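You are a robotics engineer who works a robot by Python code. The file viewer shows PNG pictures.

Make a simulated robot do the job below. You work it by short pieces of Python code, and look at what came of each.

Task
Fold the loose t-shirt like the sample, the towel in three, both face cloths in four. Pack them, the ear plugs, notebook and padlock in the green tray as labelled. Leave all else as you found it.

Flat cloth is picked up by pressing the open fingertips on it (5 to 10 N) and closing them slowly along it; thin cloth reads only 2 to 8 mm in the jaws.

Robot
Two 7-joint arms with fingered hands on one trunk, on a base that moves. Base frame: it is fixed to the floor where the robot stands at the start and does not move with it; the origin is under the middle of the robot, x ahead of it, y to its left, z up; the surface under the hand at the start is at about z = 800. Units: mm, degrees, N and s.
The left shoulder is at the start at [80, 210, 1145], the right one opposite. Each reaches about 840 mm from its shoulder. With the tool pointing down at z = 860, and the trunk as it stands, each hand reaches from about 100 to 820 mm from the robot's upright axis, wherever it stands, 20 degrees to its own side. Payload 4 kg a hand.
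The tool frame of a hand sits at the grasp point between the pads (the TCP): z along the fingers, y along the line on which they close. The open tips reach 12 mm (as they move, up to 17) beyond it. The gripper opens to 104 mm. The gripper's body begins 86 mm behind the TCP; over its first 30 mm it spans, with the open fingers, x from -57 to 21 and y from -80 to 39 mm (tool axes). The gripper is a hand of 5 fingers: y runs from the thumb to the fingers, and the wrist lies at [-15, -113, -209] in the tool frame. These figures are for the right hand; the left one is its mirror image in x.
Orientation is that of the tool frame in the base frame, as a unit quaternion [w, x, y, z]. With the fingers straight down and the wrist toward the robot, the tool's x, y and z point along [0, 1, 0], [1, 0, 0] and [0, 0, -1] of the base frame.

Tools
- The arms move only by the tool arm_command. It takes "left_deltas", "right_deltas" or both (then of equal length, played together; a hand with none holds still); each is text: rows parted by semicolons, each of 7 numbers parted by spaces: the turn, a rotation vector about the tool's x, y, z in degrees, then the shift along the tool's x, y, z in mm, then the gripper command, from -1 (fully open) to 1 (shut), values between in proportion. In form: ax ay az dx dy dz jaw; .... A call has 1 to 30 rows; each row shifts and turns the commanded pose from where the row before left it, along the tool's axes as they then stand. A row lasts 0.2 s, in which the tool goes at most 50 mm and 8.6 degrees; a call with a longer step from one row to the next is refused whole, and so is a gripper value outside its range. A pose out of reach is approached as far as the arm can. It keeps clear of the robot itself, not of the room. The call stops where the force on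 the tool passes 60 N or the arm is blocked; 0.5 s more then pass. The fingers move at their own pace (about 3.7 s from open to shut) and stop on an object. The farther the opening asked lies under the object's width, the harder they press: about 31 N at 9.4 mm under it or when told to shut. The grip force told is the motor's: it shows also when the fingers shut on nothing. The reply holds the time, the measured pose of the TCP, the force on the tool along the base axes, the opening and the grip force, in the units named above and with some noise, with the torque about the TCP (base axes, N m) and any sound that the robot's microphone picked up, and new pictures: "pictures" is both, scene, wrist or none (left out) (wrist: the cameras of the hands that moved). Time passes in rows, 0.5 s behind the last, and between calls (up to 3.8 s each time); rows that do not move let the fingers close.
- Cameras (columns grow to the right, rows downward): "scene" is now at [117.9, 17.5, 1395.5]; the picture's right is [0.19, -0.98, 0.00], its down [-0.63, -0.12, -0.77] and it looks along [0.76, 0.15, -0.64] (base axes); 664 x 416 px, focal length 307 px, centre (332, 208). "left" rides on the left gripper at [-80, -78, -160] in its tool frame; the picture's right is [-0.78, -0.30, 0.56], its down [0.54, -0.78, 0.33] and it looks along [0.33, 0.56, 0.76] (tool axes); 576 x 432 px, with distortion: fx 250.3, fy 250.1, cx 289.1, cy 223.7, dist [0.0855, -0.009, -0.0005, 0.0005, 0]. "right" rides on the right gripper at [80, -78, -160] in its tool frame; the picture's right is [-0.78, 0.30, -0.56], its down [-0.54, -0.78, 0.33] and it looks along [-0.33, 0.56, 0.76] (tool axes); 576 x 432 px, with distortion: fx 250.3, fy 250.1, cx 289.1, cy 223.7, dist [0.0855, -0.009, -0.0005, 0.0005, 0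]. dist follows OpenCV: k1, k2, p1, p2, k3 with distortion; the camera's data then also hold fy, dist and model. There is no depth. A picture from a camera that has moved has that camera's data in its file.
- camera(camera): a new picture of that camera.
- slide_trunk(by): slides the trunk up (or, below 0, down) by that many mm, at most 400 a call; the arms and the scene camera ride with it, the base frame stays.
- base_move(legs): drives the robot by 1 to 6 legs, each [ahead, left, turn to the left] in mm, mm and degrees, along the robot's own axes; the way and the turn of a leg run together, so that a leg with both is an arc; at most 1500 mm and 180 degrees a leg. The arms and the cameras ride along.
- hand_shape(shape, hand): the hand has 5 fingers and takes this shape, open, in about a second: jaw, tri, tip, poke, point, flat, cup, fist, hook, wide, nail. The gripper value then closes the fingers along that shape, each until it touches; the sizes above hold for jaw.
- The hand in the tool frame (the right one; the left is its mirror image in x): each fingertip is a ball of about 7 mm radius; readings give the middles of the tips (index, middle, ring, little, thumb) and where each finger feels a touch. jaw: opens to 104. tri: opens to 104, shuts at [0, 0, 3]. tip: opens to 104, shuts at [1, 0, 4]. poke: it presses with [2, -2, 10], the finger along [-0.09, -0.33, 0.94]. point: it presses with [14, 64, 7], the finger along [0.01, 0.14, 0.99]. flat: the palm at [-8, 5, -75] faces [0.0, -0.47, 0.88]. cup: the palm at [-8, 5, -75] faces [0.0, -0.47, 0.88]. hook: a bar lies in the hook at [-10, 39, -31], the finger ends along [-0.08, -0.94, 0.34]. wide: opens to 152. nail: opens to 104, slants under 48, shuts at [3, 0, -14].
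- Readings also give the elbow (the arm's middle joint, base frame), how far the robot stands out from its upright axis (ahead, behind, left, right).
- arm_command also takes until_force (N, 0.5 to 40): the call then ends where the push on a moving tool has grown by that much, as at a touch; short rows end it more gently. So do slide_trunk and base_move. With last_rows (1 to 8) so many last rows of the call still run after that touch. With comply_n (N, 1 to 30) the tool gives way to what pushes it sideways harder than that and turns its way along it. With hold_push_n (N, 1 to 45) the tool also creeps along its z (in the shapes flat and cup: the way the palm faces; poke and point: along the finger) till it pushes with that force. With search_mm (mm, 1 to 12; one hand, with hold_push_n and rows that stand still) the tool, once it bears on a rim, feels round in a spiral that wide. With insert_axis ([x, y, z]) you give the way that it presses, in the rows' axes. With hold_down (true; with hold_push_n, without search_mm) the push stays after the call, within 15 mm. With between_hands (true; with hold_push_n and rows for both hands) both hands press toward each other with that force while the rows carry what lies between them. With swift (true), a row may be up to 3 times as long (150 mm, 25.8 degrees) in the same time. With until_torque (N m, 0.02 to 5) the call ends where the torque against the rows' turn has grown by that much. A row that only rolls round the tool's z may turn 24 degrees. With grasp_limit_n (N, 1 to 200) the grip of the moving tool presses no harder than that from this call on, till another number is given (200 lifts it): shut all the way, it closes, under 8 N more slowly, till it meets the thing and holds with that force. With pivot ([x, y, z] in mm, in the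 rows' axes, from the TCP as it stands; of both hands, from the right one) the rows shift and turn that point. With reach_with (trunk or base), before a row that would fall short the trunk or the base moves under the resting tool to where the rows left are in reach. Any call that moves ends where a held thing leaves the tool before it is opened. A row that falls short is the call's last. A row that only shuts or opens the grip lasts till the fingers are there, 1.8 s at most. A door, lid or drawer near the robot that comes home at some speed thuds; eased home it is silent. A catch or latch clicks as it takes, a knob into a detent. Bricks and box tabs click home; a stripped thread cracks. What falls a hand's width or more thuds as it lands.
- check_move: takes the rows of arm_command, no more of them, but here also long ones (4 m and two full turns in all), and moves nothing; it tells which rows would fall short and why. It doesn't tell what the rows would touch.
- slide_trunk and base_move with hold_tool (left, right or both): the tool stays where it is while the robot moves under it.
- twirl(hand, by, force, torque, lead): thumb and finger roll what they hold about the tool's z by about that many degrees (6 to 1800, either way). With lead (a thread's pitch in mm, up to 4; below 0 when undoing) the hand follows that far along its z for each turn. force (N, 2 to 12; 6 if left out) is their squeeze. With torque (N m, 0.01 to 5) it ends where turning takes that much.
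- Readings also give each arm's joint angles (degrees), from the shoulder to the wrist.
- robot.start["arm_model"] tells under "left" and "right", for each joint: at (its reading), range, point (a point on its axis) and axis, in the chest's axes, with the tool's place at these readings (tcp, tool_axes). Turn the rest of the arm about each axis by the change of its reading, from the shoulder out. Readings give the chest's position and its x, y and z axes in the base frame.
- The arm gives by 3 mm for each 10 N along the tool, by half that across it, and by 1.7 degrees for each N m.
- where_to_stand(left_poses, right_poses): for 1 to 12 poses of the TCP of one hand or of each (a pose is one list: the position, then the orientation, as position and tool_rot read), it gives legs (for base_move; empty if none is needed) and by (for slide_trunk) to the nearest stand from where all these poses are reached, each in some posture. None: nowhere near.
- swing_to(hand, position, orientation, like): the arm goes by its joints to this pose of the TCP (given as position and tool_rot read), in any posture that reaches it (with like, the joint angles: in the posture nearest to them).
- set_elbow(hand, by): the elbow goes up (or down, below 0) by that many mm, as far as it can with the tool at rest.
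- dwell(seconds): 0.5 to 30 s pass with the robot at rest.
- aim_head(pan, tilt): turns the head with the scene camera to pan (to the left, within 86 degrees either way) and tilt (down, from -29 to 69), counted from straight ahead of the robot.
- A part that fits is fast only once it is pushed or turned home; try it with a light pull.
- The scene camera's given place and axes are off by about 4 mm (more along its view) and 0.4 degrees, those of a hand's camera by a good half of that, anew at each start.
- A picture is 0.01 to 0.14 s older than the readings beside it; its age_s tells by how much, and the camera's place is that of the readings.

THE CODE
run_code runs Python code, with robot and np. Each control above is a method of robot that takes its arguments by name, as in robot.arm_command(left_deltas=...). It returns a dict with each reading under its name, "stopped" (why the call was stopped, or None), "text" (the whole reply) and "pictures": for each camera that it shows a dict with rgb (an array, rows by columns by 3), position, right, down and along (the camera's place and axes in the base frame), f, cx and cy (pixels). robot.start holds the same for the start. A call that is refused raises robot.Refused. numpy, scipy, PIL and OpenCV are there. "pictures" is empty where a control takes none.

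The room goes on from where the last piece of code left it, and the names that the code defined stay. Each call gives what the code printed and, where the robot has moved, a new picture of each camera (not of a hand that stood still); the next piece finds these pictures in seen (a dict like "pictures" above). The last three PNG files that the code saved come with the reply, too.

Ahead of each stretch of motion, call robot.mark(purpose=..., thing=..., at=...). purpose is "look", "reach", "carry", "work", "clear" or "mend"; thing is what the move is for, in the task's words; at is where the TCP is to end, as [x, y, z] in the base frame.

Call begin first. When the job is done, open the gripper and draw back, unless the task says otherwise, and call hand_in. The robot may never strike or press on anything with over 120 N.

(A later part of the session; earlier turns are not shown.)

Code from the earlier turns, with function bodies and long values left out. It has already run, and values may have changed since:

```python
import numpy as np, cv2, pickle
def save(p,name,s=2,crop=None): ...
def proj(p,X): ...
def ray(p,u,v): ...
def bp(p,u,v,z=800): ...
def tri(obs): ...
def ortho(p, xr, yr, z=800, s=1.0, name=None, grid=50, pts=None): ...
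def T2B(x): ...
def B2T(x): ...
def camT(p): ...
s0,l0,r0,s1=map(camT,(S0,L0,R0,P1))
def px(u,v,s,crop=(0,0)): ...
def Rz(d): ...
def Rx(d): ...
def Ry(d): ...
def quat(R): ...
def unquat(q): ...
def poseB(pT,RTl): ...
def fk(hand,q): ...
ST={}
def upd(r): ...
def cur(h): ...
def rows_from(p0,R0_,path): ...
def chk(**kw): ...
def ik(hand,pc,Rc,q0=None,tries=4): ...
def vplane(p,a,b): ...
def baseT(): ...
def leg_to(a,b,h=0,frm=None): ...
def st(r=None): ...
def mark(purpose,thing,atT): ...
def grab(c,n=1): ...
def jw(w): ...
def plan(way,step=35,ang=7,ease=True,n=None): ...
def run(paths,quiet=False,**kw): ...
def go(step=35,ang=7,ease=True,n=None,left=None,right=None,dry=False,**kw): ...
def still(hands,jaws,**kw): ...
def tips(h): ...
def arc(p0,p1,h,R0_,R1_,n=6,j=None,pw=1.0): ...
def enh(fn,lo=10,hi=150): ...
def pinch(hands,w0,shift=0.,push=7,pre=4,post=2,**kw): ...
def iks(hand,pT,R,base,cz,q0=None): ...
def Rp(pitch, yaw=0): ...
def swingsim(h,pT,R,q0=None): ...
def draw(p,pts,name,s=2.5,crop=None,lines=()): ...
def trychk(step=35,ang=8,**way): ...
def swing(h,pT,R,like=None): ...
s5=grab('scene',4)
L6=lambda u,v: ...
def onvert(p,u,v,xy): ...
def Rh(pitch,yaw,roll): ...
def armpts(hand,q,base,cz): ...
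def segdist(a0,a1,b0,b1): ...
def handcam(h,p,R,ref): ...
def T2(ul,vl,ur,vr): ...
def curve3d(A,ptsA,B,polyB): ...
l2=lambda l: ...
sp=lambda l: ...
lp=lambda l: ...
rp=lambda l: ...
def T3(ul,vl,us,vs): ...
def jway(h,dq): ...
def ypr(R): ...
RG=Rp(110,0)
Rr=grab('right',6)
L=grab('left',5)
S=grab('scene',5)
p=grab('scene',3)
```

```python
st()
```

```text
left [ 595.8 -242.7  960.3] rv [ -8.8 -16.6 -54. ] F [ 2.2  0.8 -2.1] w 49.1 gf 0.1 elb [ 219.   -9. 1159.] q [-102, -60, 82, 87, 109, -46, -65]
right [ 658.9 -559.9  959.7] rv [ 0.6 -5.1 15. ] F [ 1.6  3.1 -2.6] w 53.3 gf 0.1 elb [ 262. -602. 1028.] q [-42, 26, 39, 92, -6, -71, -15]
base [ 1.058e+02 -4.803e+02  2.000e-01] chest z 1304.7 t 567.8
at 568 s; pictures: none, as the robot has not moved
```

```python
G=dict(globals())
out=[]
for k,v in G.items():
    if isinstance(v,dict) and 'rgb' in v and 'position' in v:
        try:
            uv=proj(v,np.array([640,190,810.]))
            if not np.isnan(uv).any() and 0<uv[0]<v['rgb'].shape[1] and 0<uv[1]<v['rgb'].shape[0]:
                out.append((k,np.round(v['position']),uv.round(),v['rgb'][int(uv[1]),int(uv[0])],round(np.linalg.norm(v['position']-[640,190,810.]))))
        except Exception as e: pass
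for o in sorted(out,key=lambda o:o[-1]): print(o)
import os,glob
print(sorted(glob.glob('*.png'))[:200])
```

```text
('R0', array([ 415.,   70., 1098.]), array([128., 100.]), array([106,  63,  40], dtype=uint8), 385)
('l0', array([ 352.,  149., 1083.]), array([275., 193.]), array([49, 72, 64], dtype=uint8), 399)
('L0', array([ 293.,  245., 1083.]), array([351.,  83.]), array([99, 57, 28], dtype=uint8), 445)
('L2', array([ 332., -202.,  923.]), array([252., 305.]), array([33, 31, 27], dtype=uint8), 511)
('S0', array([ 118.,   18., 1396.]), array([306., 248.]), array([122,  68,  38], dtype=uint8), 803)
('s5', array([ 404.,  -79., 1533.]), array([237., 286.]), array([38, 72, 65], dtype=uint8), 807)
('s0', array([ 118.,  -18., 1396.]), array([227., 262.]), array([31, 71, 64], dtype=uint8), 812)
('P1', array([ 103.,  -54., 1402.]), array([ 46., 386.]), array([125,  70,  42], dtype=uint8), 836)
('SC', array([ 374., -312., 1480.]), array([117., 241.]), array([49, 82, 74], dtype=uint8), 878)
('R2', array([ 188., -622., 1208.]), array([210., 316.]), array([55, 50, 46], dtype=uint8), 1011)
('p', array([ 194., -479., 1519.]), array([ 82., 148.]), array([54, 52, 55], dtype=uint8), 1072)
('S', array([ 194., -479., 1519.]), array([ 82., 148.]), array([55, 52, 56], dtype=uint8), 1072)
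('s7', array([  24., -499., 1690.]), array([176., 211.]), array([32, 29, 24], dtype=uint8), 1276)
['a.png', 'b.png', 'c.png', 'l.png', 'l0.png', 'o.png', 'o0.png', 'o1.png', 'o2.png', 'o3.png', 'r.png', 'r0.png', 's.png', 's0.png', 's1.png', 's1c.png']
at 568 s; pictures: none, as the robot has not moved
```

```python
def cropat(p,X,half,name,s):
    uv=proj(p,np.array(X,float));H,W=p['rgb'].shape[:2]
    c=(max(0,int(uv[0]-half)),max(0,int(uv[1]-half*.75)),min(W,int(uv[0]+half)),min(H,int(uv[1]+half*.75)))
    draw(p,[],name,s,c);print(name,c);return c
cropat(l0,[640,190,810],110,'a.png',5)
cropat(s5,[640,190,810],65,'b.png',8)
cropat(s0,[640,190,810],65,'c.png',8)
```

```text
a.png (164, 110, 384, 275)
b.png (171, 237, 301, 334)
c.png (161, 213, 291, 310)
at 568 s; pictures: a.png, b.png, c.png
```

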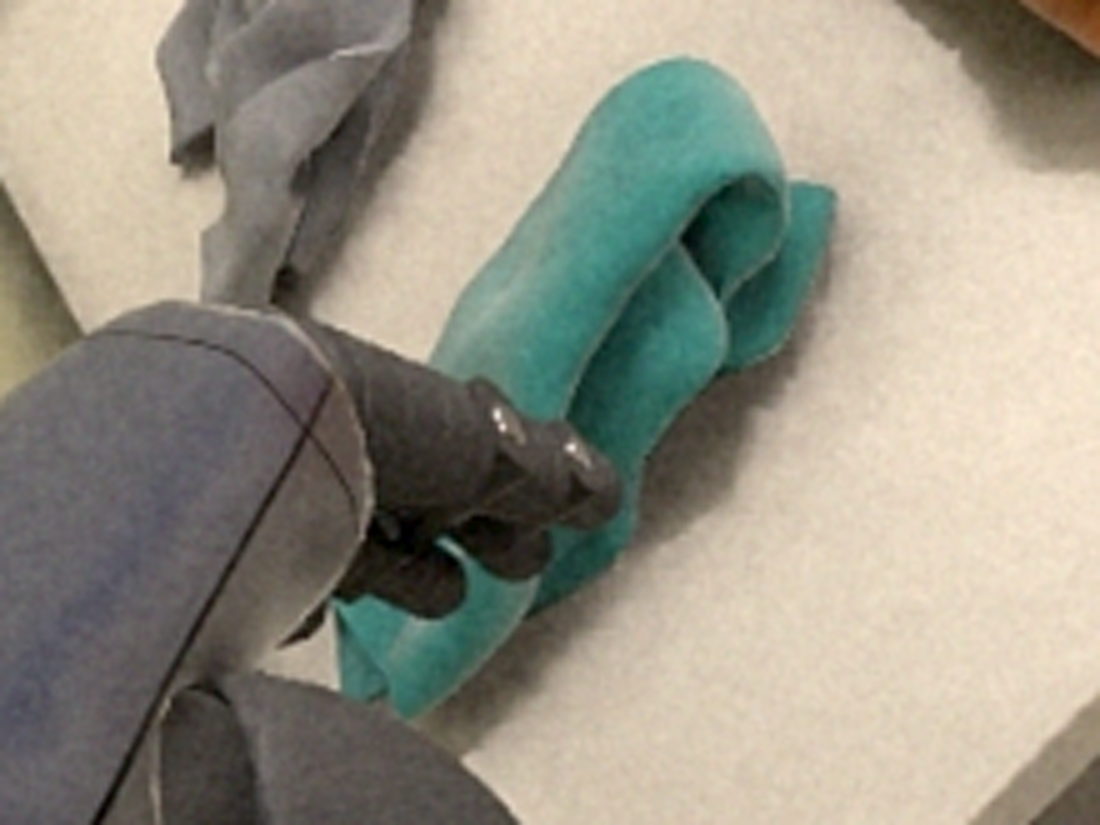

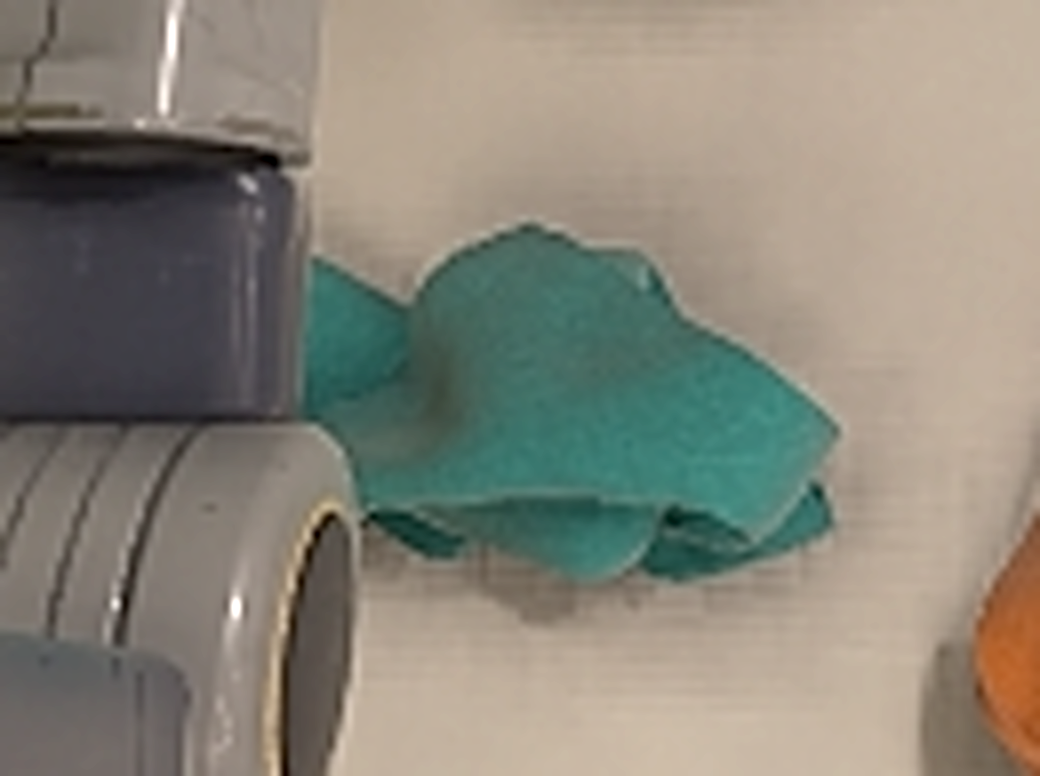

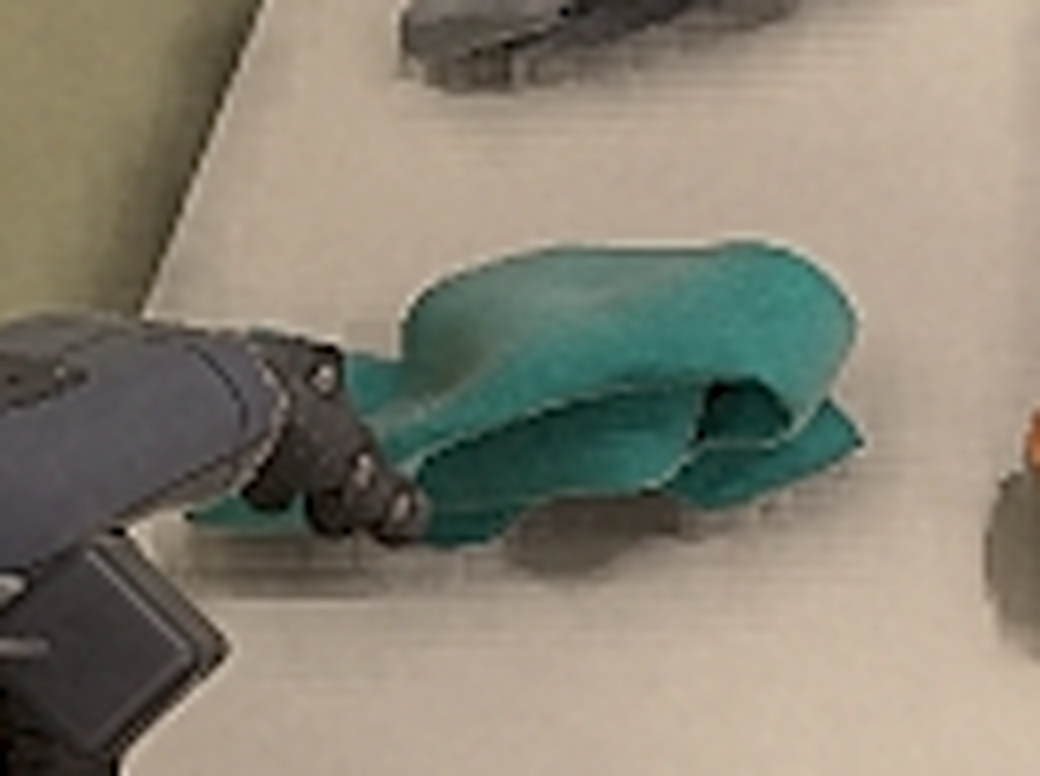

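```python
b=baseT();cz=ST['chest position'][2]
print([ (j['range']) for j in robot.start['arm_model']['left']['joints']] if 'joints' in robot.start['arm_model']['left'] else robot.start['arm_model']['left'])
qn=np.array([-42,-26,39,92,6,-71,15.])
for pT,R in [((500,-270,960),Rp(70,0)),((480,-230,960),Rp(65,0)),((500,-300,960),Rp(65,0)),((500,-300,960),Rp(75,10))]:
    print(pT,iks('left',pT,R,b,cz),'|',iks('left',pT,R,b,cz,qn))
```

```text
{'at': [65.51, 25.65, -32.2, 129.8, 34.91, -112.56, -6.94], 'range': [[-107.0, 107.0], [-66.0, 124.0], [-147.0, 147.0], [2.0, 147.0], [-164.0, 164.0], [-115.0, 115.0], [-172.0, 172.0]], 'point': [[77.2, 209.3, 70.4], [77.4, 209.3, 0.4], [93.7, 244.8, -80.7], [115.8, 318.2, -277.2], [150.7, 316.7, -185.6], [252.4, 339.4, -10.2], [294.7, 339.3, -66.0]], 'axis': [[-0.0023, -0.0006, 1.0], [0.91, -0.4145, 0.0018], [-0.1815, -0.3944, 0.9008], [0.5715, -0.7878, -0.2298], [-0.4987, -0.111, -0.8596], [0.0957, -0.9928, 0.0727], [-0.6042, 0.0001, 0.7968]], 'slides': [False, False, False, False, False, False, False], 'tcp': [366.5, 324.4, -219.1], 'tool_axes': [[0.0006, 1.0, 0.0004], [1.0, -0.0006, 0.003], [0.003, 0.0004, -1.0]]}
(500, -270, 960) l q[43, -30, -24, 127, 16, -47, -34] e0 elb[56, -380, 1055] | l q[-23, -29, 19, 127, 0, -43, 11] e0 elb[32, -213, 1052]
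(480, -230, 960) l q[40, -33, -7, 126, 40, -46, -52] e0 elb[44, -385, 1064] | l q[-10, -37, 20, 126, 23, -30, -13] e0 elb[-9, -244, 1075]
(500, -300, 960) l q[35, -36, -23, 125, 13, -34, -30] e0 elb[23, -373, 1072] | l q[-22, -31, 9, 125, -18, -35, 25] e0 elb[21, -210, 1059]
(500, -300, 960) l q[36, -28, -37, 126, -20, -51, 4] e0 elb[50, -353, 1048] | l q[-23, -21, 6, 126, -23, -60, 32] e0 elb[68, -224, 1031]
at 568 s; pictures: none, as the robot has not moved
```

```python
q1=swingsim('left',(500,-260,990),Rp(68,8),np.array([-10,-21,0,126,-13,-55,22.]))
```

```text
[  1. -26.  -1. 131.  -9. -46.  10.] 0.0
[ 593. -243.  963.] wrist [ 504.  -94. 1126.] elbow [ 217.  -10. 1160.]
[ 519. -217.  896.] wrist [ 444.  -92. 1084.] elbow [ 159.  -18. 1143.]
[ 454. -217.  852.] wrist [ 391. -109. 1055.] elbow [ 107.  -40. 1128.]
[ 409. -235.  830.] wrist [ 349. -139. 1039.] elbow [  65.  -72. 1112.]
[ 390. -262.  827.] wrist [ 321. -176. 1038.] elbow [  34. -112. 1098.]
[ 398. -287.  842.] wrist [ 309. -212. 1050.] elbow [  15. -156. 1083.]
[ 426. -298.  875.] wrist [ 307. -242. 1073.] elbow [   9. -200. 1070.]
[ 464. -290.  924.] wrist [ 311. -261. 1105.] elbow [  15. -240. 1057.]
[ 500. -260.  990.] wrist [ 316. -271. 1142.] elbow [  31. -274. 1045.]
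at 568 s; pictures: none, as the robot has not moved
```

```python
mark('reach','teal face cloth',(510,-230,975))
r=go(left=[((510,-230,975),Rp(68,8),jw(45))],step=35,ang=7)
print(r['text'][:1500])
```

```text
left [ 509.7 -230.5  975.7] rv [  1.2 -22.    7.9] F [ 3.4 -1.1 -0.6] w 44.7 gf 0.0 elb [  36. -196. 1054.] q [-30, -30, 28, 128, -6, -44, 23]
right [ 659.6 -560.4  959.6] rv [ 0.7 -5.  15. ] F [ 1.5  0.1 -1.3] w 53.3 gf 0.2 elb [ 264. -601. 1029.] q [-42, 26, 39, 92, -6, -71, -15]
base [ 1.058e+02 -4.803e+02  2.000e-01] chest z 1304.8 t 570.1
clock: 570.1
left_position: [554.8, -71.4, 975.7]
left_tool_rot: [0.105, 0.527, 0.828, 0.16]
left_ft_force: [3.6, 0.0, -0.6]
left_torque: [-0.01, 0.31, 0.03]
left_grip_width: 44.7
left_grip_force: 0.0
left_shape: jaw
left_fingertips: [[-5.5, 29.0, 3.5], [10.4, 29.0, 3.5], [28.2, 31.0, 0.1], [42.7, 32.3, -11.4], [1.3, -29.0, 3.2]]
left_joint angles: [-30.1, -30.1, 27.8, 127.8, -5.9, -44.0, 22.9]
left_elbow: [92.0, -177.0, 1054.0]
right_position: [794.6, -343.1, 959.6]
right_tool_rot: [0.021, 0.484, 0.874, 0.039]
right_ft_force: [1.4, 0.5, -1.3]
right_torque: [0.08, 0.23, -0.05]
right_grip_width: 53.3
right_grip_force: 0.2
right_shape: jaw
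right_fingertips: [[6.0, 34.1, 4.8], [-11.4, 33.8, 3.8], [-27.6, 33.9, 0.3], [-42.9, 36.2, -11.2], [0.7, -35.3, 3.4]]
right_joint angles: [-42.3, 26.1, 39.1, 92.1, -6.5, -71.2, -15.0]
right_elbow: [428.0, -498.0, 1029.0]
left joints allow a turn about the tool's z of: [130.0, -100.0]
trunk travel left (down, up): [-680.0, 160.0]
robot x, y, heading: [241.6, -428.4, 17.2]
stands out: [620.0, 270.0, 340.0, 300.0]
chest position: [242.1, -428.1, 1304.8]
chest axes: [[0.9558, 0.2941, -0.0014], [-0.2941, 0.9558, -0.0003], [0.0013, 0.0007, 1.0]]
head pan, tilt: [-0.1, 68.7]
at 570 s; pictures: scene, left
```

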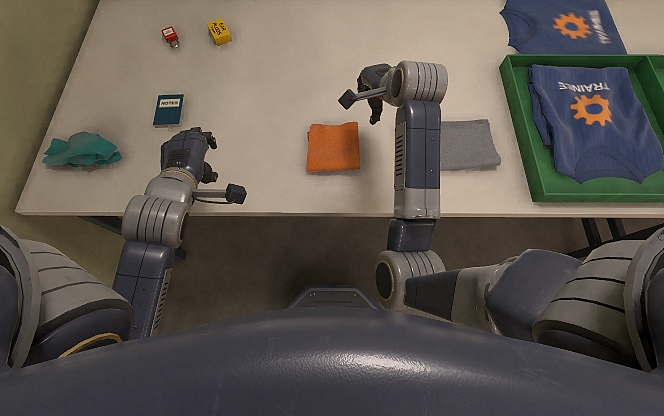

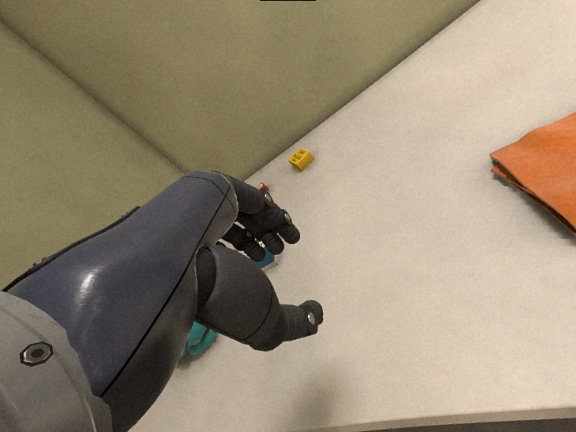

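```python
TA=grab('scene',5)
mark('reach','teal face cloth',(510,160,975))
r=robot.base_move(legs=[leg_to(106,-95,0)]);upd(r);st(r)
TB=grab('scene',5);TL=grab('left',4);TR=grab('right',4)
cropat(TA,[640,190,810],55,'a.png',9)
cropat(TL,[640,190,810],130,'b.png',4)
cropat(TR,[640,190,810],130,'c.png',4)
```

```text
left [510.1 156.5 975. ] rv [  1.3 -21.9   7.7] F [ 2.6 -0.4 -0.9] w 44.5 gf 0.1 elb [  36.  191. 1054.] q [-30, -30, 28, 128, -6, -44, 23]
right [ 659.7 -173.5  959.7] rv [ 0.6 -5.1 15. ] F [ 1.5  1.7 -0.6] w 53.3 gf 0.1 elb [ 264. -215. 1029.] q [-42, 26, 39, 92, -6, -71, -15]
base [108.4 -91.3   0.2] chest z 1304.8 t 573.2
a.png (27, 106, 137, 189)
b.png (214, 167, 474, 362)
c.png (0, 0, -32, 125)
at 573 s; pictures: scene, right, left, a.png, b.png
```

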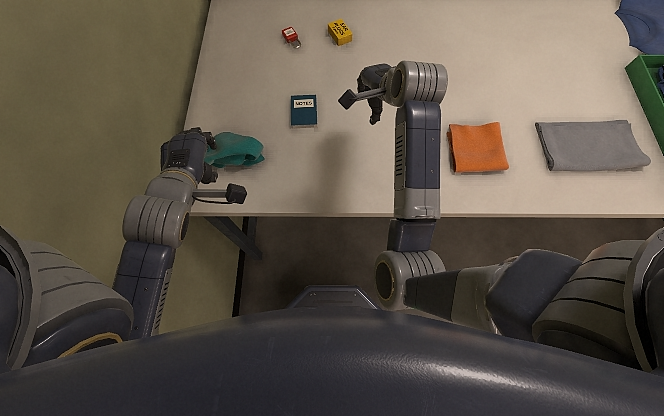

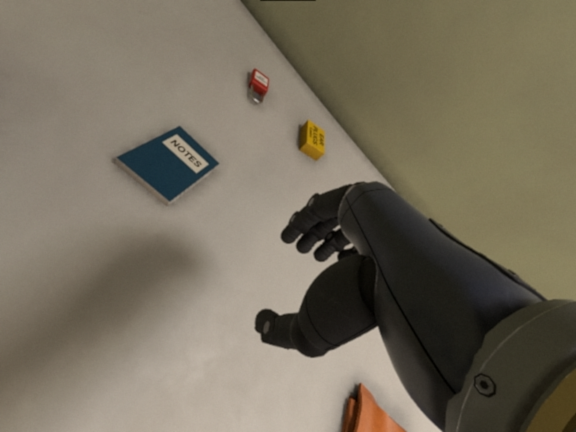

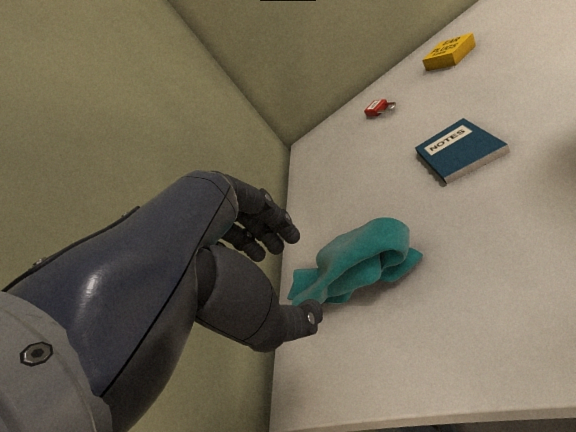

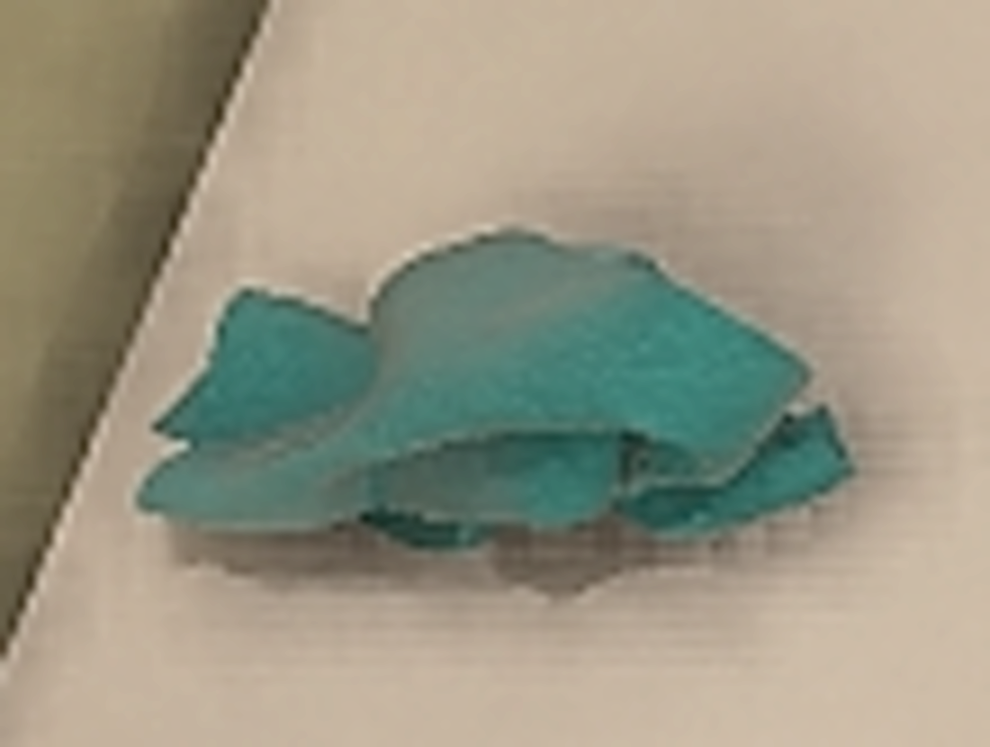

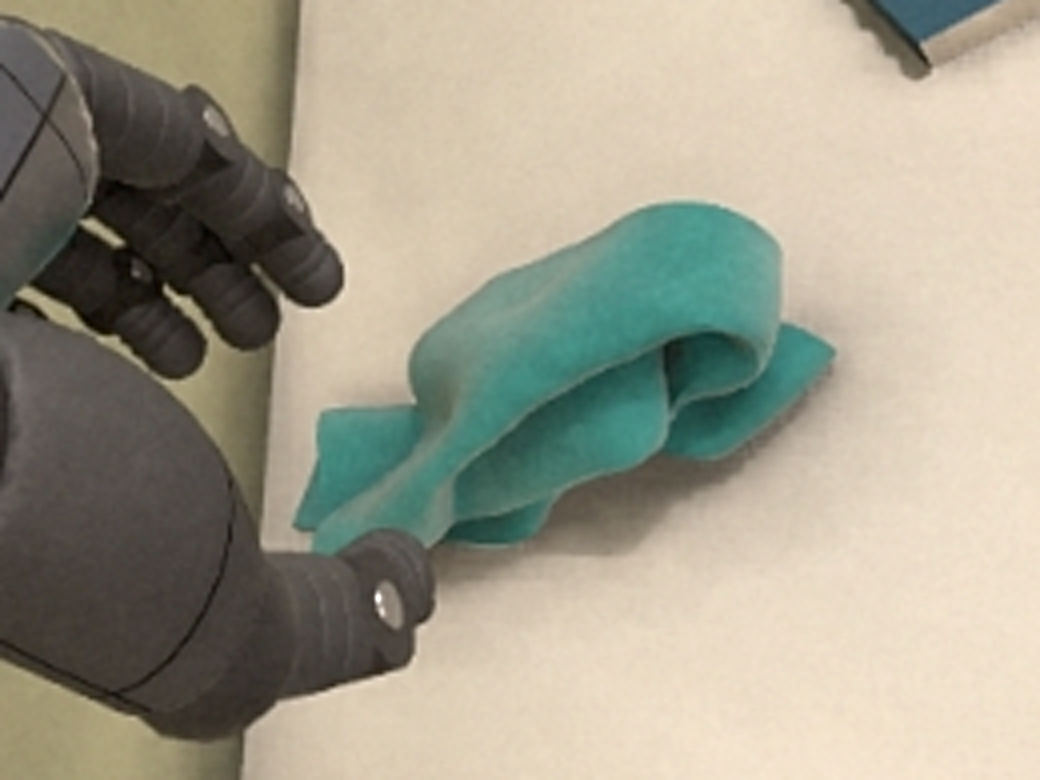

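```python
A=lambda u,v:(TA,*px(u,v,9,(27,106)))
L=lambda u,v:(TL,*px(u,v,4,(214,167)))
s0_=lambda u,v:(s0,*px(u,v,8,(161,213)))
l0_=lambda u,v:(l0,*px(u,v,5,(164,110)))
s5_=lambda u,v:(s5,*px(u,v,8,(171,237)))
print('left tip',tri([A(138,505),s0_(188,518)]),tri([A(138,505),l0_(408,716)]),tri([A(138,505),s0_(188,518),l0_(408,716)]))
print('left lower near',tri([A(153,430),L(295,527)]))
print('left lower far',tri([A(243,288),L(322,408)]))
print('right corner',tri([A(856,470),L(836,353),s0_(865,440),l0_(836,190),s5_(833,525)]))
print('right 2',tri([A(826,405),L(785,323),s0_(828,397),s5_(815,485)]))
print('loop tip',tri([A(808,375),s5_(840,432)]))
print('edge bottom',tri([A(670,540),L(705,460),s0_(705,510),s5_(680,580)]))
print('mid tongue',tri([A(565,525),L(640,462),s5_(595,580)]))
print('low left',tri([A(455,548),L(525,543),s0_(480,545),s5_(450,558)]))
cropat(TB,[640,190,810],55,'c.png',9)
ortho(TA,(520,760),(40,330),815,3.5,'o.png')
```

```text
left tip (array([596.2, 278.9, 815.6]), array([1.3, 1.3])) (array([599.7, 285. , 811.1]), array([2.3, 2.3])) (array([598.5, 282.4, 813.4]), array([2.3, 1.9, 2.8]))
left lower near (array([646.2, 327.5, 776.6]), array([2.7, 2.7]))
left lower far (array([682. , 291.6, 801.7]), array([3.9, 3.9]))
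right corner (array([616.2,  86.8, 802.5]), array([3.4, 2.6, 1.5, 3.4, 3.7]))
right 2 (array([631.1,  97.3, 805. ]), array([4.6, 1.7, 3. , 4.5]))
loop tip (array([638.6,  92.4, 817.5]), array([1.1, 1.1]))
edge bottom (array([593.8, 133.6, 801.1]), array([2.1, 2.3, 2.5, 2. ]))
mid tongue (array([587.2, 150.6, 818. ]), array([0.7, 0.8, 0.8]))
low left (array([592.4, 203. , 795. ]), array([1.7, 4.3, 3.6, 0.4]))
c.png (171, 106, 281, 189)
at 573 s; pictures: c.png, o.png
```

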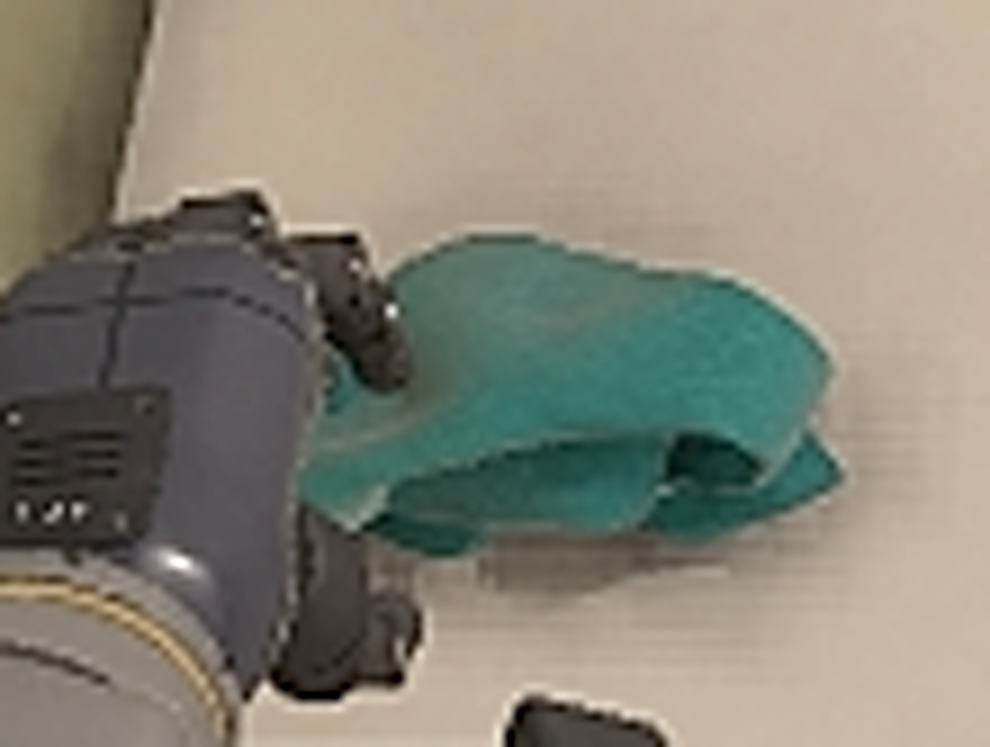

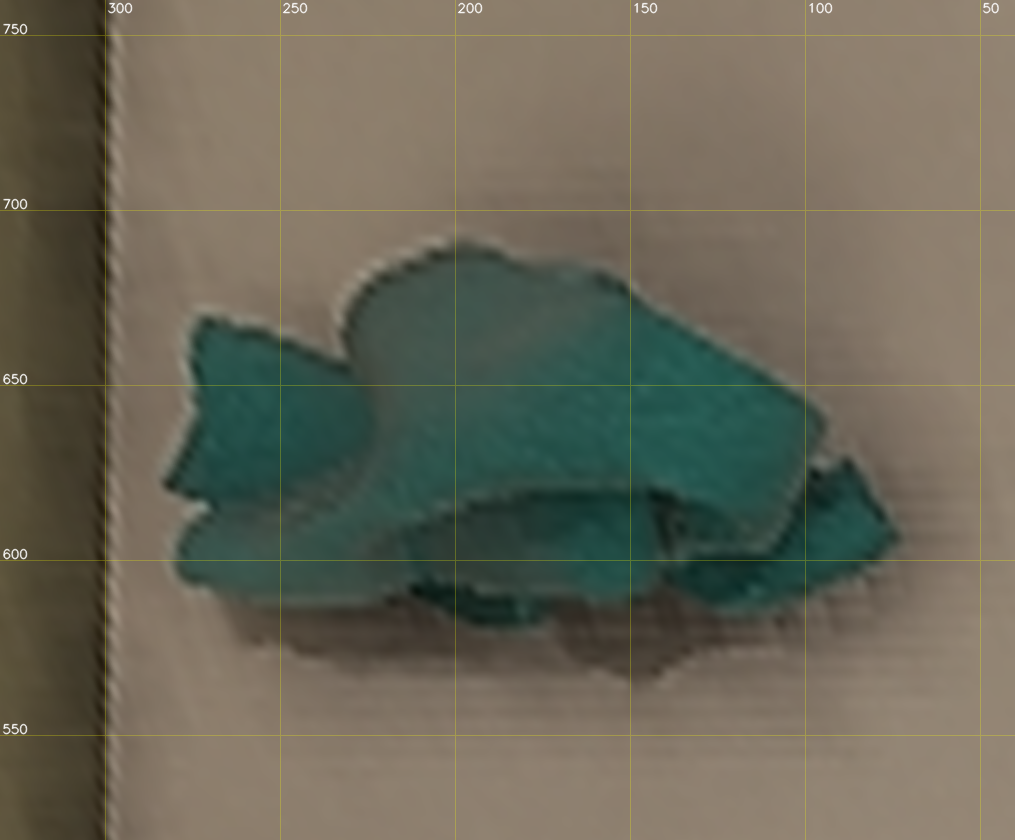

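```python
b=baseT();q0=np.array(ST['left_joint angles'],float)
for base,cz in [(b,1305),(b,1225),((0,-91,0),1305),((0,-91,0),1225)]:
    print(np.round(base),cz)
    for pT,R in [((540,250,850),Rp(45,15)),((600,262,828),Rp(42,15)),((600,262,828),Rp(42,30)),((600,262,828),Rp(42,0))]:
        print('  ',pT,iks('left',pT,R,base,cz,q0))
```

```text
[108. -91.   0.] 1305
   (540, 250, 850) l q[11, -21, 12, 84, -25, 21, 26] e0 elb[63, 89, 1032]
   (600, 262, 828) l q[-1, -9, 22, 69, -15, 25, 16] e0 elb[121, 112, 1012]
   (600, 262, 828) l q[20, -8, -7, 69, 37, 29, -33] e0 elb[126, 100, 1011]
   (600, 262, 828) l q[-16, -4, 51, 64, -60, 42, 53] e0 elb[149, 113, 1007]
[108. -91.   0.] 1225
   (540, 250, 850) l q[4, -26, 17, 102, -44, 7, 51] e0 elb[37, 102, 964]
   (600, 262, 828) l q[3, -13, 18, 88, -34, 12, 37] e0 elb[98, 107, 938]
   (600, 262, 828) l q[-30, -15, 30, 89, -98, -30, 111] e0 elb[97, 158, 941]
   (600, 262, 828) l q[-28, -14, 54, 84, -63, 29, 70] e0 elb[104, 144, 937]
[  0 -91   0] 1305
   (540, 250, 850) l q[-4, -3, 22, 72, -15, 14, 15] e0 elb[44, 113, 1007]
   (600, 262, 828) l q[-9, 13, 40, 51, -34, 25, 21] e0 elb[127, 97, 1010]
   (600, 262, 828) l q[-16, 14, 35, 50, 28, 28, -32] e0 elb[128, 92, 1010]
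   (600, 262, 828) l q[-4, 21, 58, 46, -86, 47, 51] e0 elb[173, 95, 1021]
[  0 -91   0] 1225
   (540, 250, 850) l q[-23, -7, 38, 89, 16, -2, -12] e0 elb[26, 127, 929]
   (600, 262, 828) l q[21, 6, -3, 72, -25, 7, 25] e0 elb[90, 124, 925]
   (600, 262, 828) l q[2, 7, 7, 71, -106, -23, 109] e0 elb[97, 117, 925]
   (600, 262, 828) l q[-14, 16, 57, 68, 85, -40, -105] e0 elb[142, 86, 934]
at 573 s; pictures: none, as the robot has not moved
```

```python
mark('reach','teal face cloth',(540,250,862))
r=go(left=[((520,215,920),Rp(58,12),jw(42)),((540,250,862),Rp(48,15),jw(42))],step=30,ang=6,pictures='none')
TL2=grab('left',5);TB2=grab('scene',4)
cropat(TL2,[620,230,815],110,'a.png',5)
cropat(TB2,[640,190,810],55,'c.png',9)
```

```text
left [540.  250.1 862.4] rv [  5.5 -41.8  14.5] F [ 1.8 -1.8  0.2] w 43.3 gf 0.0 elb [  50.  107. 1036.] q [1, -23, 18, 90, -18, 12, 24]
right [ 659.7 -174.2  959.7] rv [ 0.6 -5.1 14.9] F [-0.4  1.4 -2.8] w 53.3 gf 0.1 elb [ 264. -215. 1029.] q [-42, 26, 39, 92, -6, -71, -15]
base [108.4 -91.3   0.2] chest z 1304.8 t 575.0
a.png (253, 165, 473, 330)
c.png (171, 106, 281, 189)
at 575 s; pictures: scene, left, a.png, c.png
```

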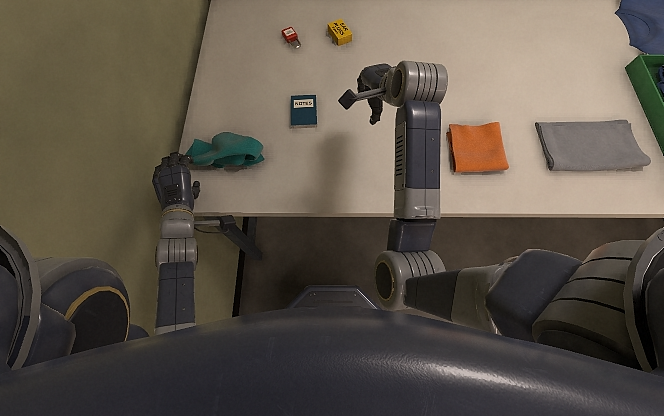

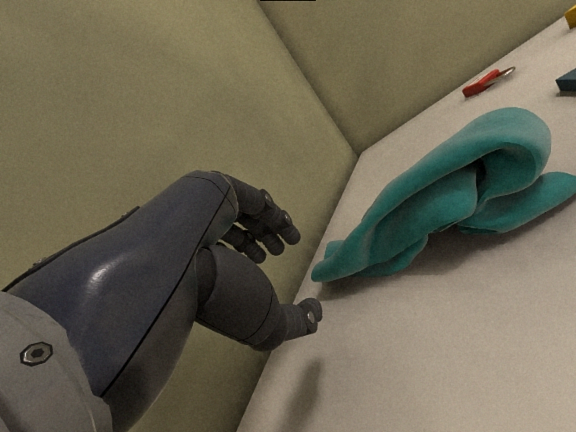

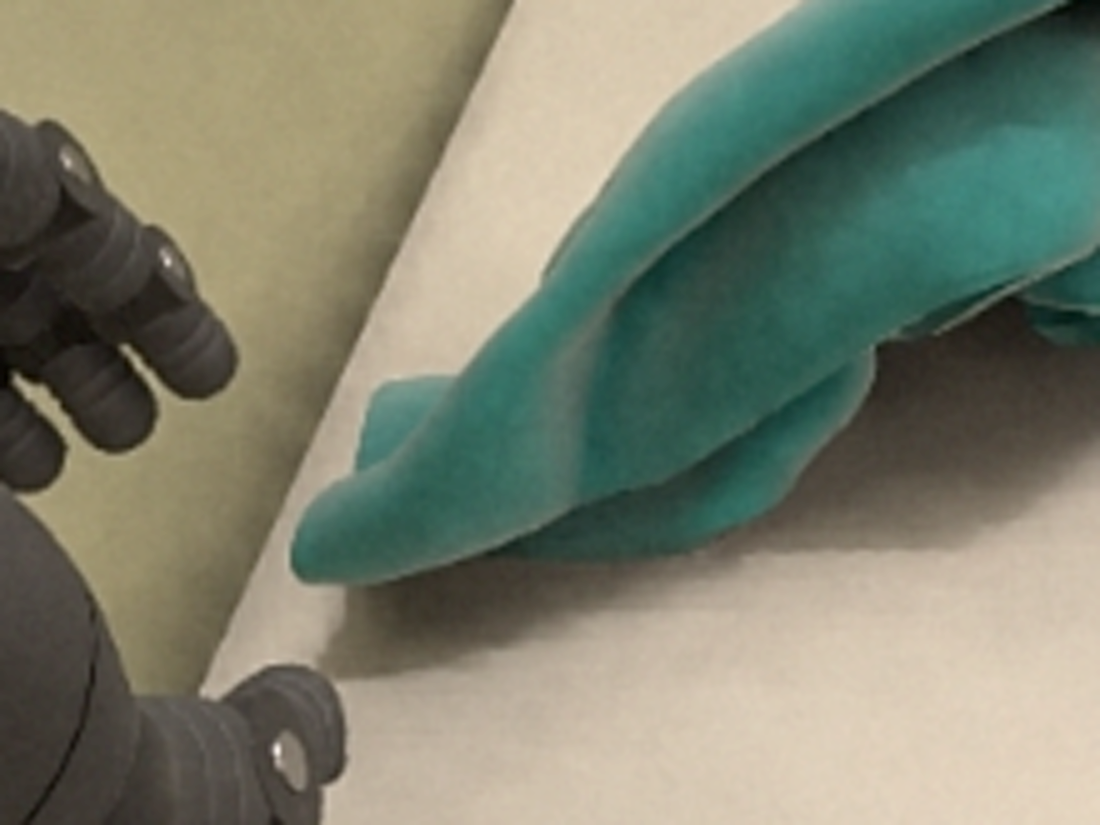

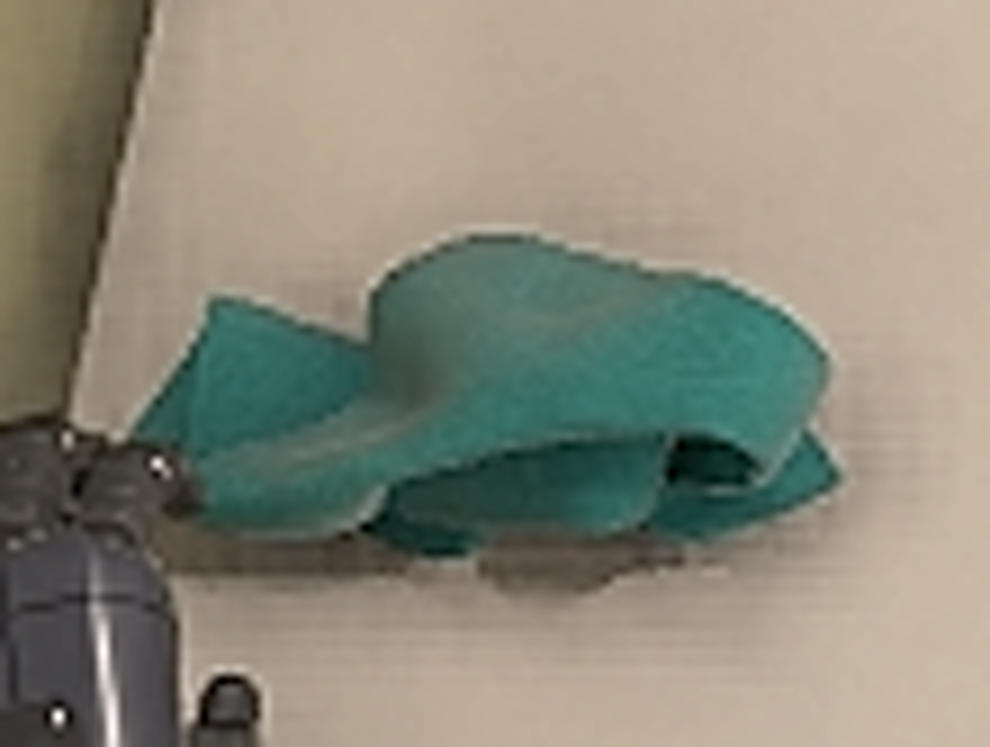

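```python
draw(TL2,[],'a.png',7,(420,90,576,260))
draw(TL,[],'b.png',8,(280,205,430,320))
```

```text
at 575 s; pictures: a.png, b.png
```

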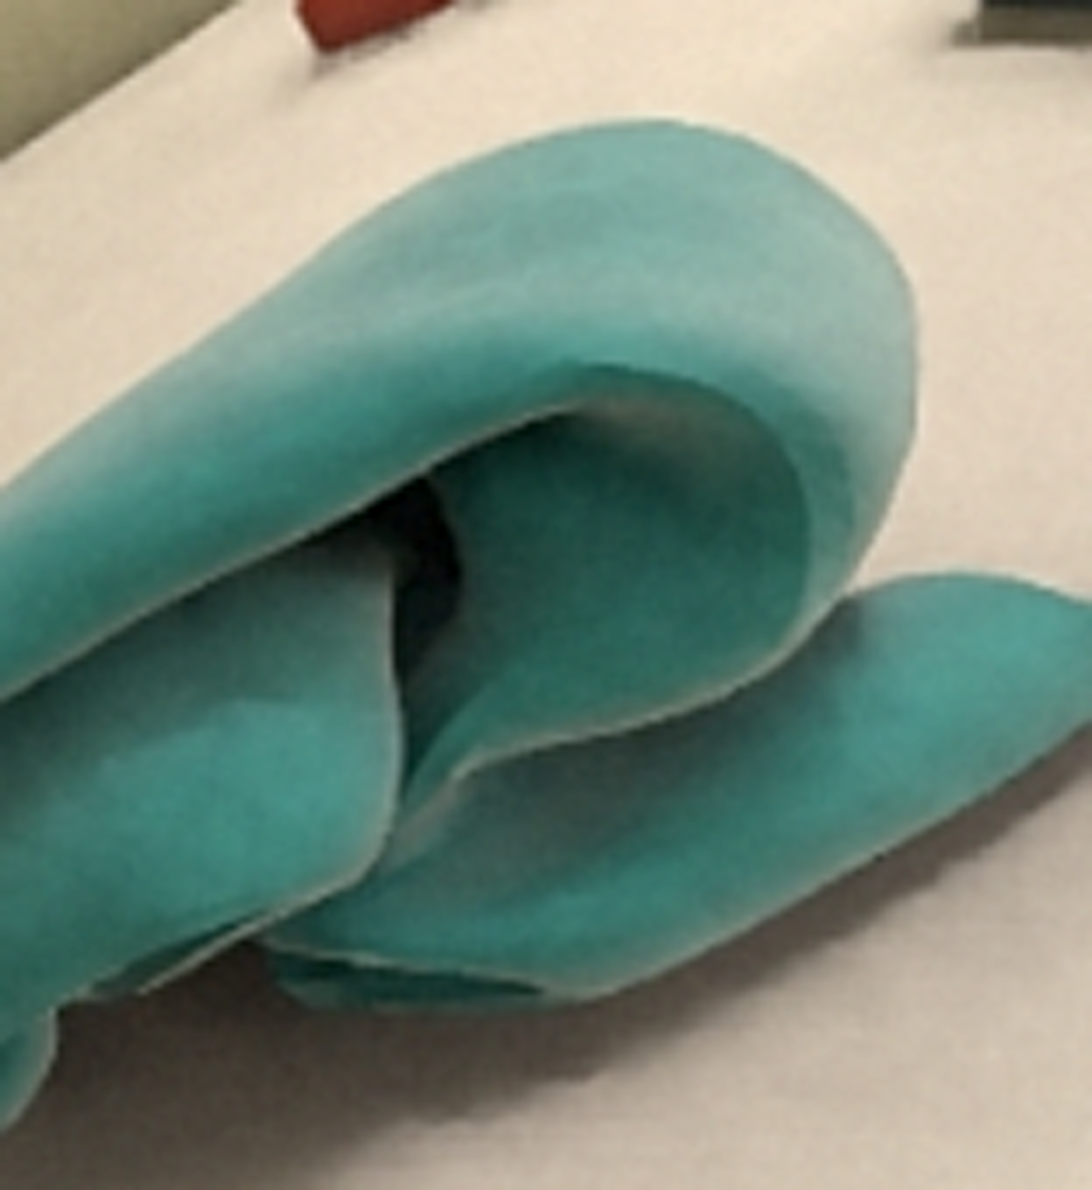

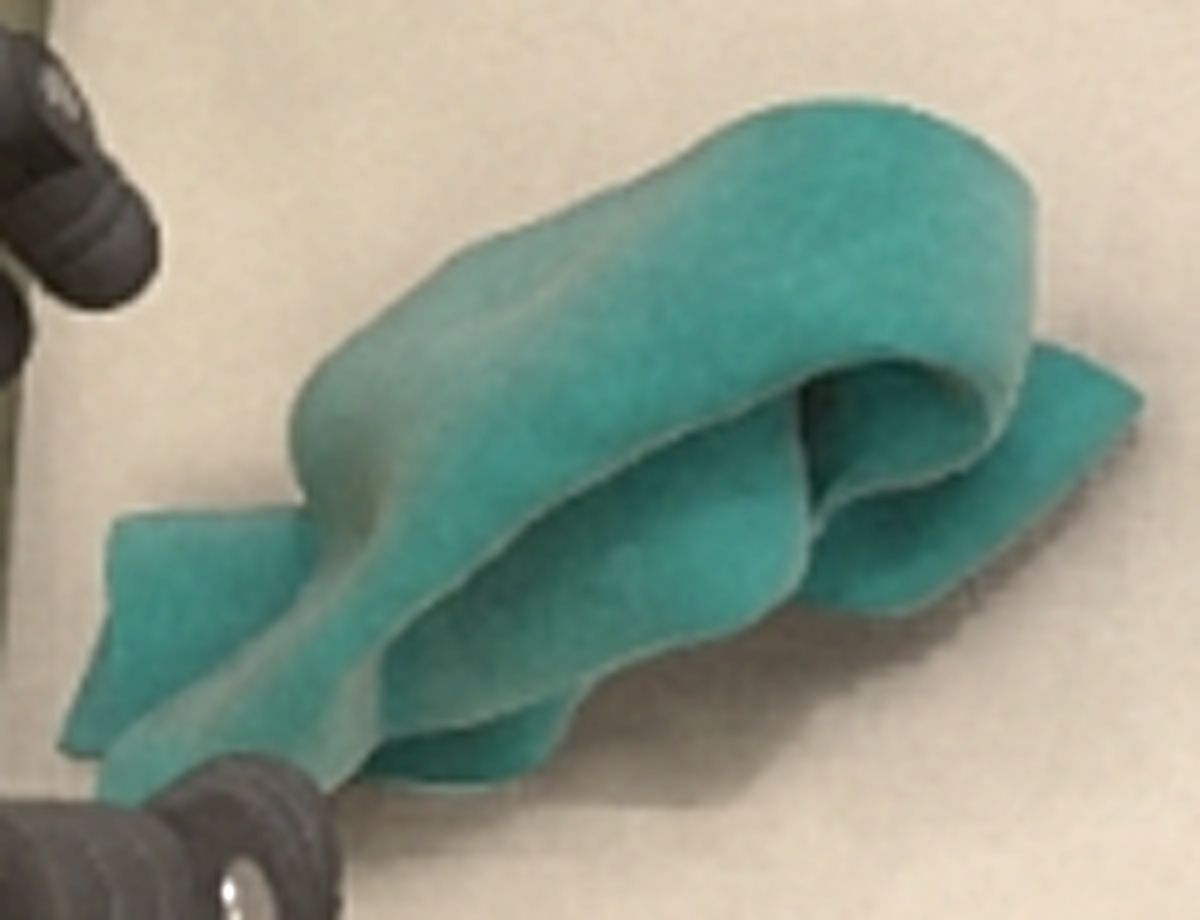

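```python
L2_=lambda u,v:px(u,v,5,(253,165))
ptsA=[L2_(*q) for q in [(300,580),(360,585),(440,568),(510,542),(580,505),(680,475),(800,398)]]
polyB=[px(u,v,9,(171,106)) for u,v in [(150,510),(200,528),(260,538),(320,536),(360,520),(400,512),(470,530),(560,533),(620,528)]]
print(curve3d(TL2,ptsA,TB2,polyB))
polyA=[px(u,v,9,(27,106)) for u,v in [(138,505),(180,523),(240,528),(310,528),(360,512),(420,515),(490,525),(565,525)]]
print(curve3d(TL2,ptsA,TA,polyA))
print(tri([(TL2,*L2_(293,560)),A(138,500),l0_(408,716),s0_(188,518)]))
```

```text
(array([592. , 283.4, 818. ]), array([0.9, 0.9]))
(array([590.6, 272.3, 812.7]), array([0.1, 0.1]))
(array([586.3, 251.6, 812.9]), array([0.1, 0.1]))
(array([586.9, 236.4, 812.7]), array([0.1, 0.1]))
(array([593.4, 223.8, 811. ]), array([0.1, 0.1]))
(array([594.5, 205.7, 809.3]), array([0.1, 0.1]))
(array([583.6, 178.8, 821.8]), array([0.1, 0.1]))
[(array([592. , 283.4, 818. ]), array([0.9, 0.9])), (array([590.6, 272.3, 812.7]), array([0.1, 0.1])), (array([586.3, 251.6, 812.9]), array([0.1, 0.1])), (array([586.9, 236.4, 812.7]), array([0.1, 0.1])), (array([593.4, 223.8, 811. ]), array([0.1, 0.1])), (array([594.5, 205.7, 809.3]), array([0.1, 0.1])), (array([583.6, 178.8, 821.8]), array([0.1, 0.1]))]
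(array([597. , 285.5, 812.9]), array([3.5, 3.5]))
(array([594.5, 275.1, 810.3]), array([0., 0.]))
(array([590.7, 254.3, 810.1]), array([0.1, 0.1]))
(array([589.9, 238. , 810.9]), array([0., 0.]))
(array([591.5, 222.8, 812.2]), array([0., 0.]))
(array([595.9, 206.2, 808.4]), array([0., 0.]))
(array([587.7, 180. , 819.4]), array([0., 0.]))
[(array([597. , 285.5, 812.9]), array([3.5, 3.5])), (array([594.5, 275.1, 810.3]), array([0., 0.])), (array([590.7, 254.3, 810.1]), array([0.1, 0.1])), (array([589.9, 238. , 810.9]), array([0., 0.])), (array([591.5, 222.8, 812.2]), array([0., 0.])), (array([595.9, 206.2, 808.4]), array([0., 0.])), (array([587.7, 180. , 819.4]), array([0., 0.]))]
(array([595.1, 280.6, 818.8]), array([4.7, 4.2, 1.9, 2.4]))
at 575 s; pictures: none, as the robot has not moved
```

```python
def tcp_from_thumb(th,R,w): return np.array(th,float)+(w/2+8)*R[:,1]-2.5*R[:,2]
R=Rp(42,14)
p1=tcp_from_thumb((568,250,810),R,42);p2=tcp_from_thumb((582,254,808.5),R,42);p3=tcp_from_thumb((603,259,808.5),R,42)
print(p1,p3)
mark('reach','teal face cloth',p3)
r=go(left=[(p1,R,jw(42)),(p2,R,None),(p3,R,None)],step=12,ang=5,pictures='none')
print(tips('left'))
TL3=grab('left',3)
draw(TL3,[],'a.png',4,(200,150,476,360))
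```

```text
[585.02570684 254.24498548 833.22402645] [620.02570684 263.24498548 831.72402645]
  | left_touch: [-, -, -, -, [-4.3, -31.8, 11.1]]
left [620.1 262.4 831.4] rv [  5.7 -47.5  12.8] F [ 2.7 -2.5  1. ] w 42.8 gf 0.1 elb [ 139.  107. 1008.] q [1, -5, 23, 68, -26, 24, 25]
right [ 659.8 -174.4  959.5] rv [ 0.6 -5.1 14.9] F [ 0.2  1.6 -2.2] w 53.3 gf 0.1 elb [ 264. -215. 1029.] q [-42, 26, 39, 92, -6, -71, -15]
base [108.4 -91.3   0.2] chest z 1304.8 t 577.7
[[642.9 262.2 850.5]
 [639.1 277.7 850.1]
 [633.2 294.8 852.8]
 [622.1 306.4 862.4]
 [604.  259.  808.4]]
at 578 s; pictures: scene, left, a.png
```

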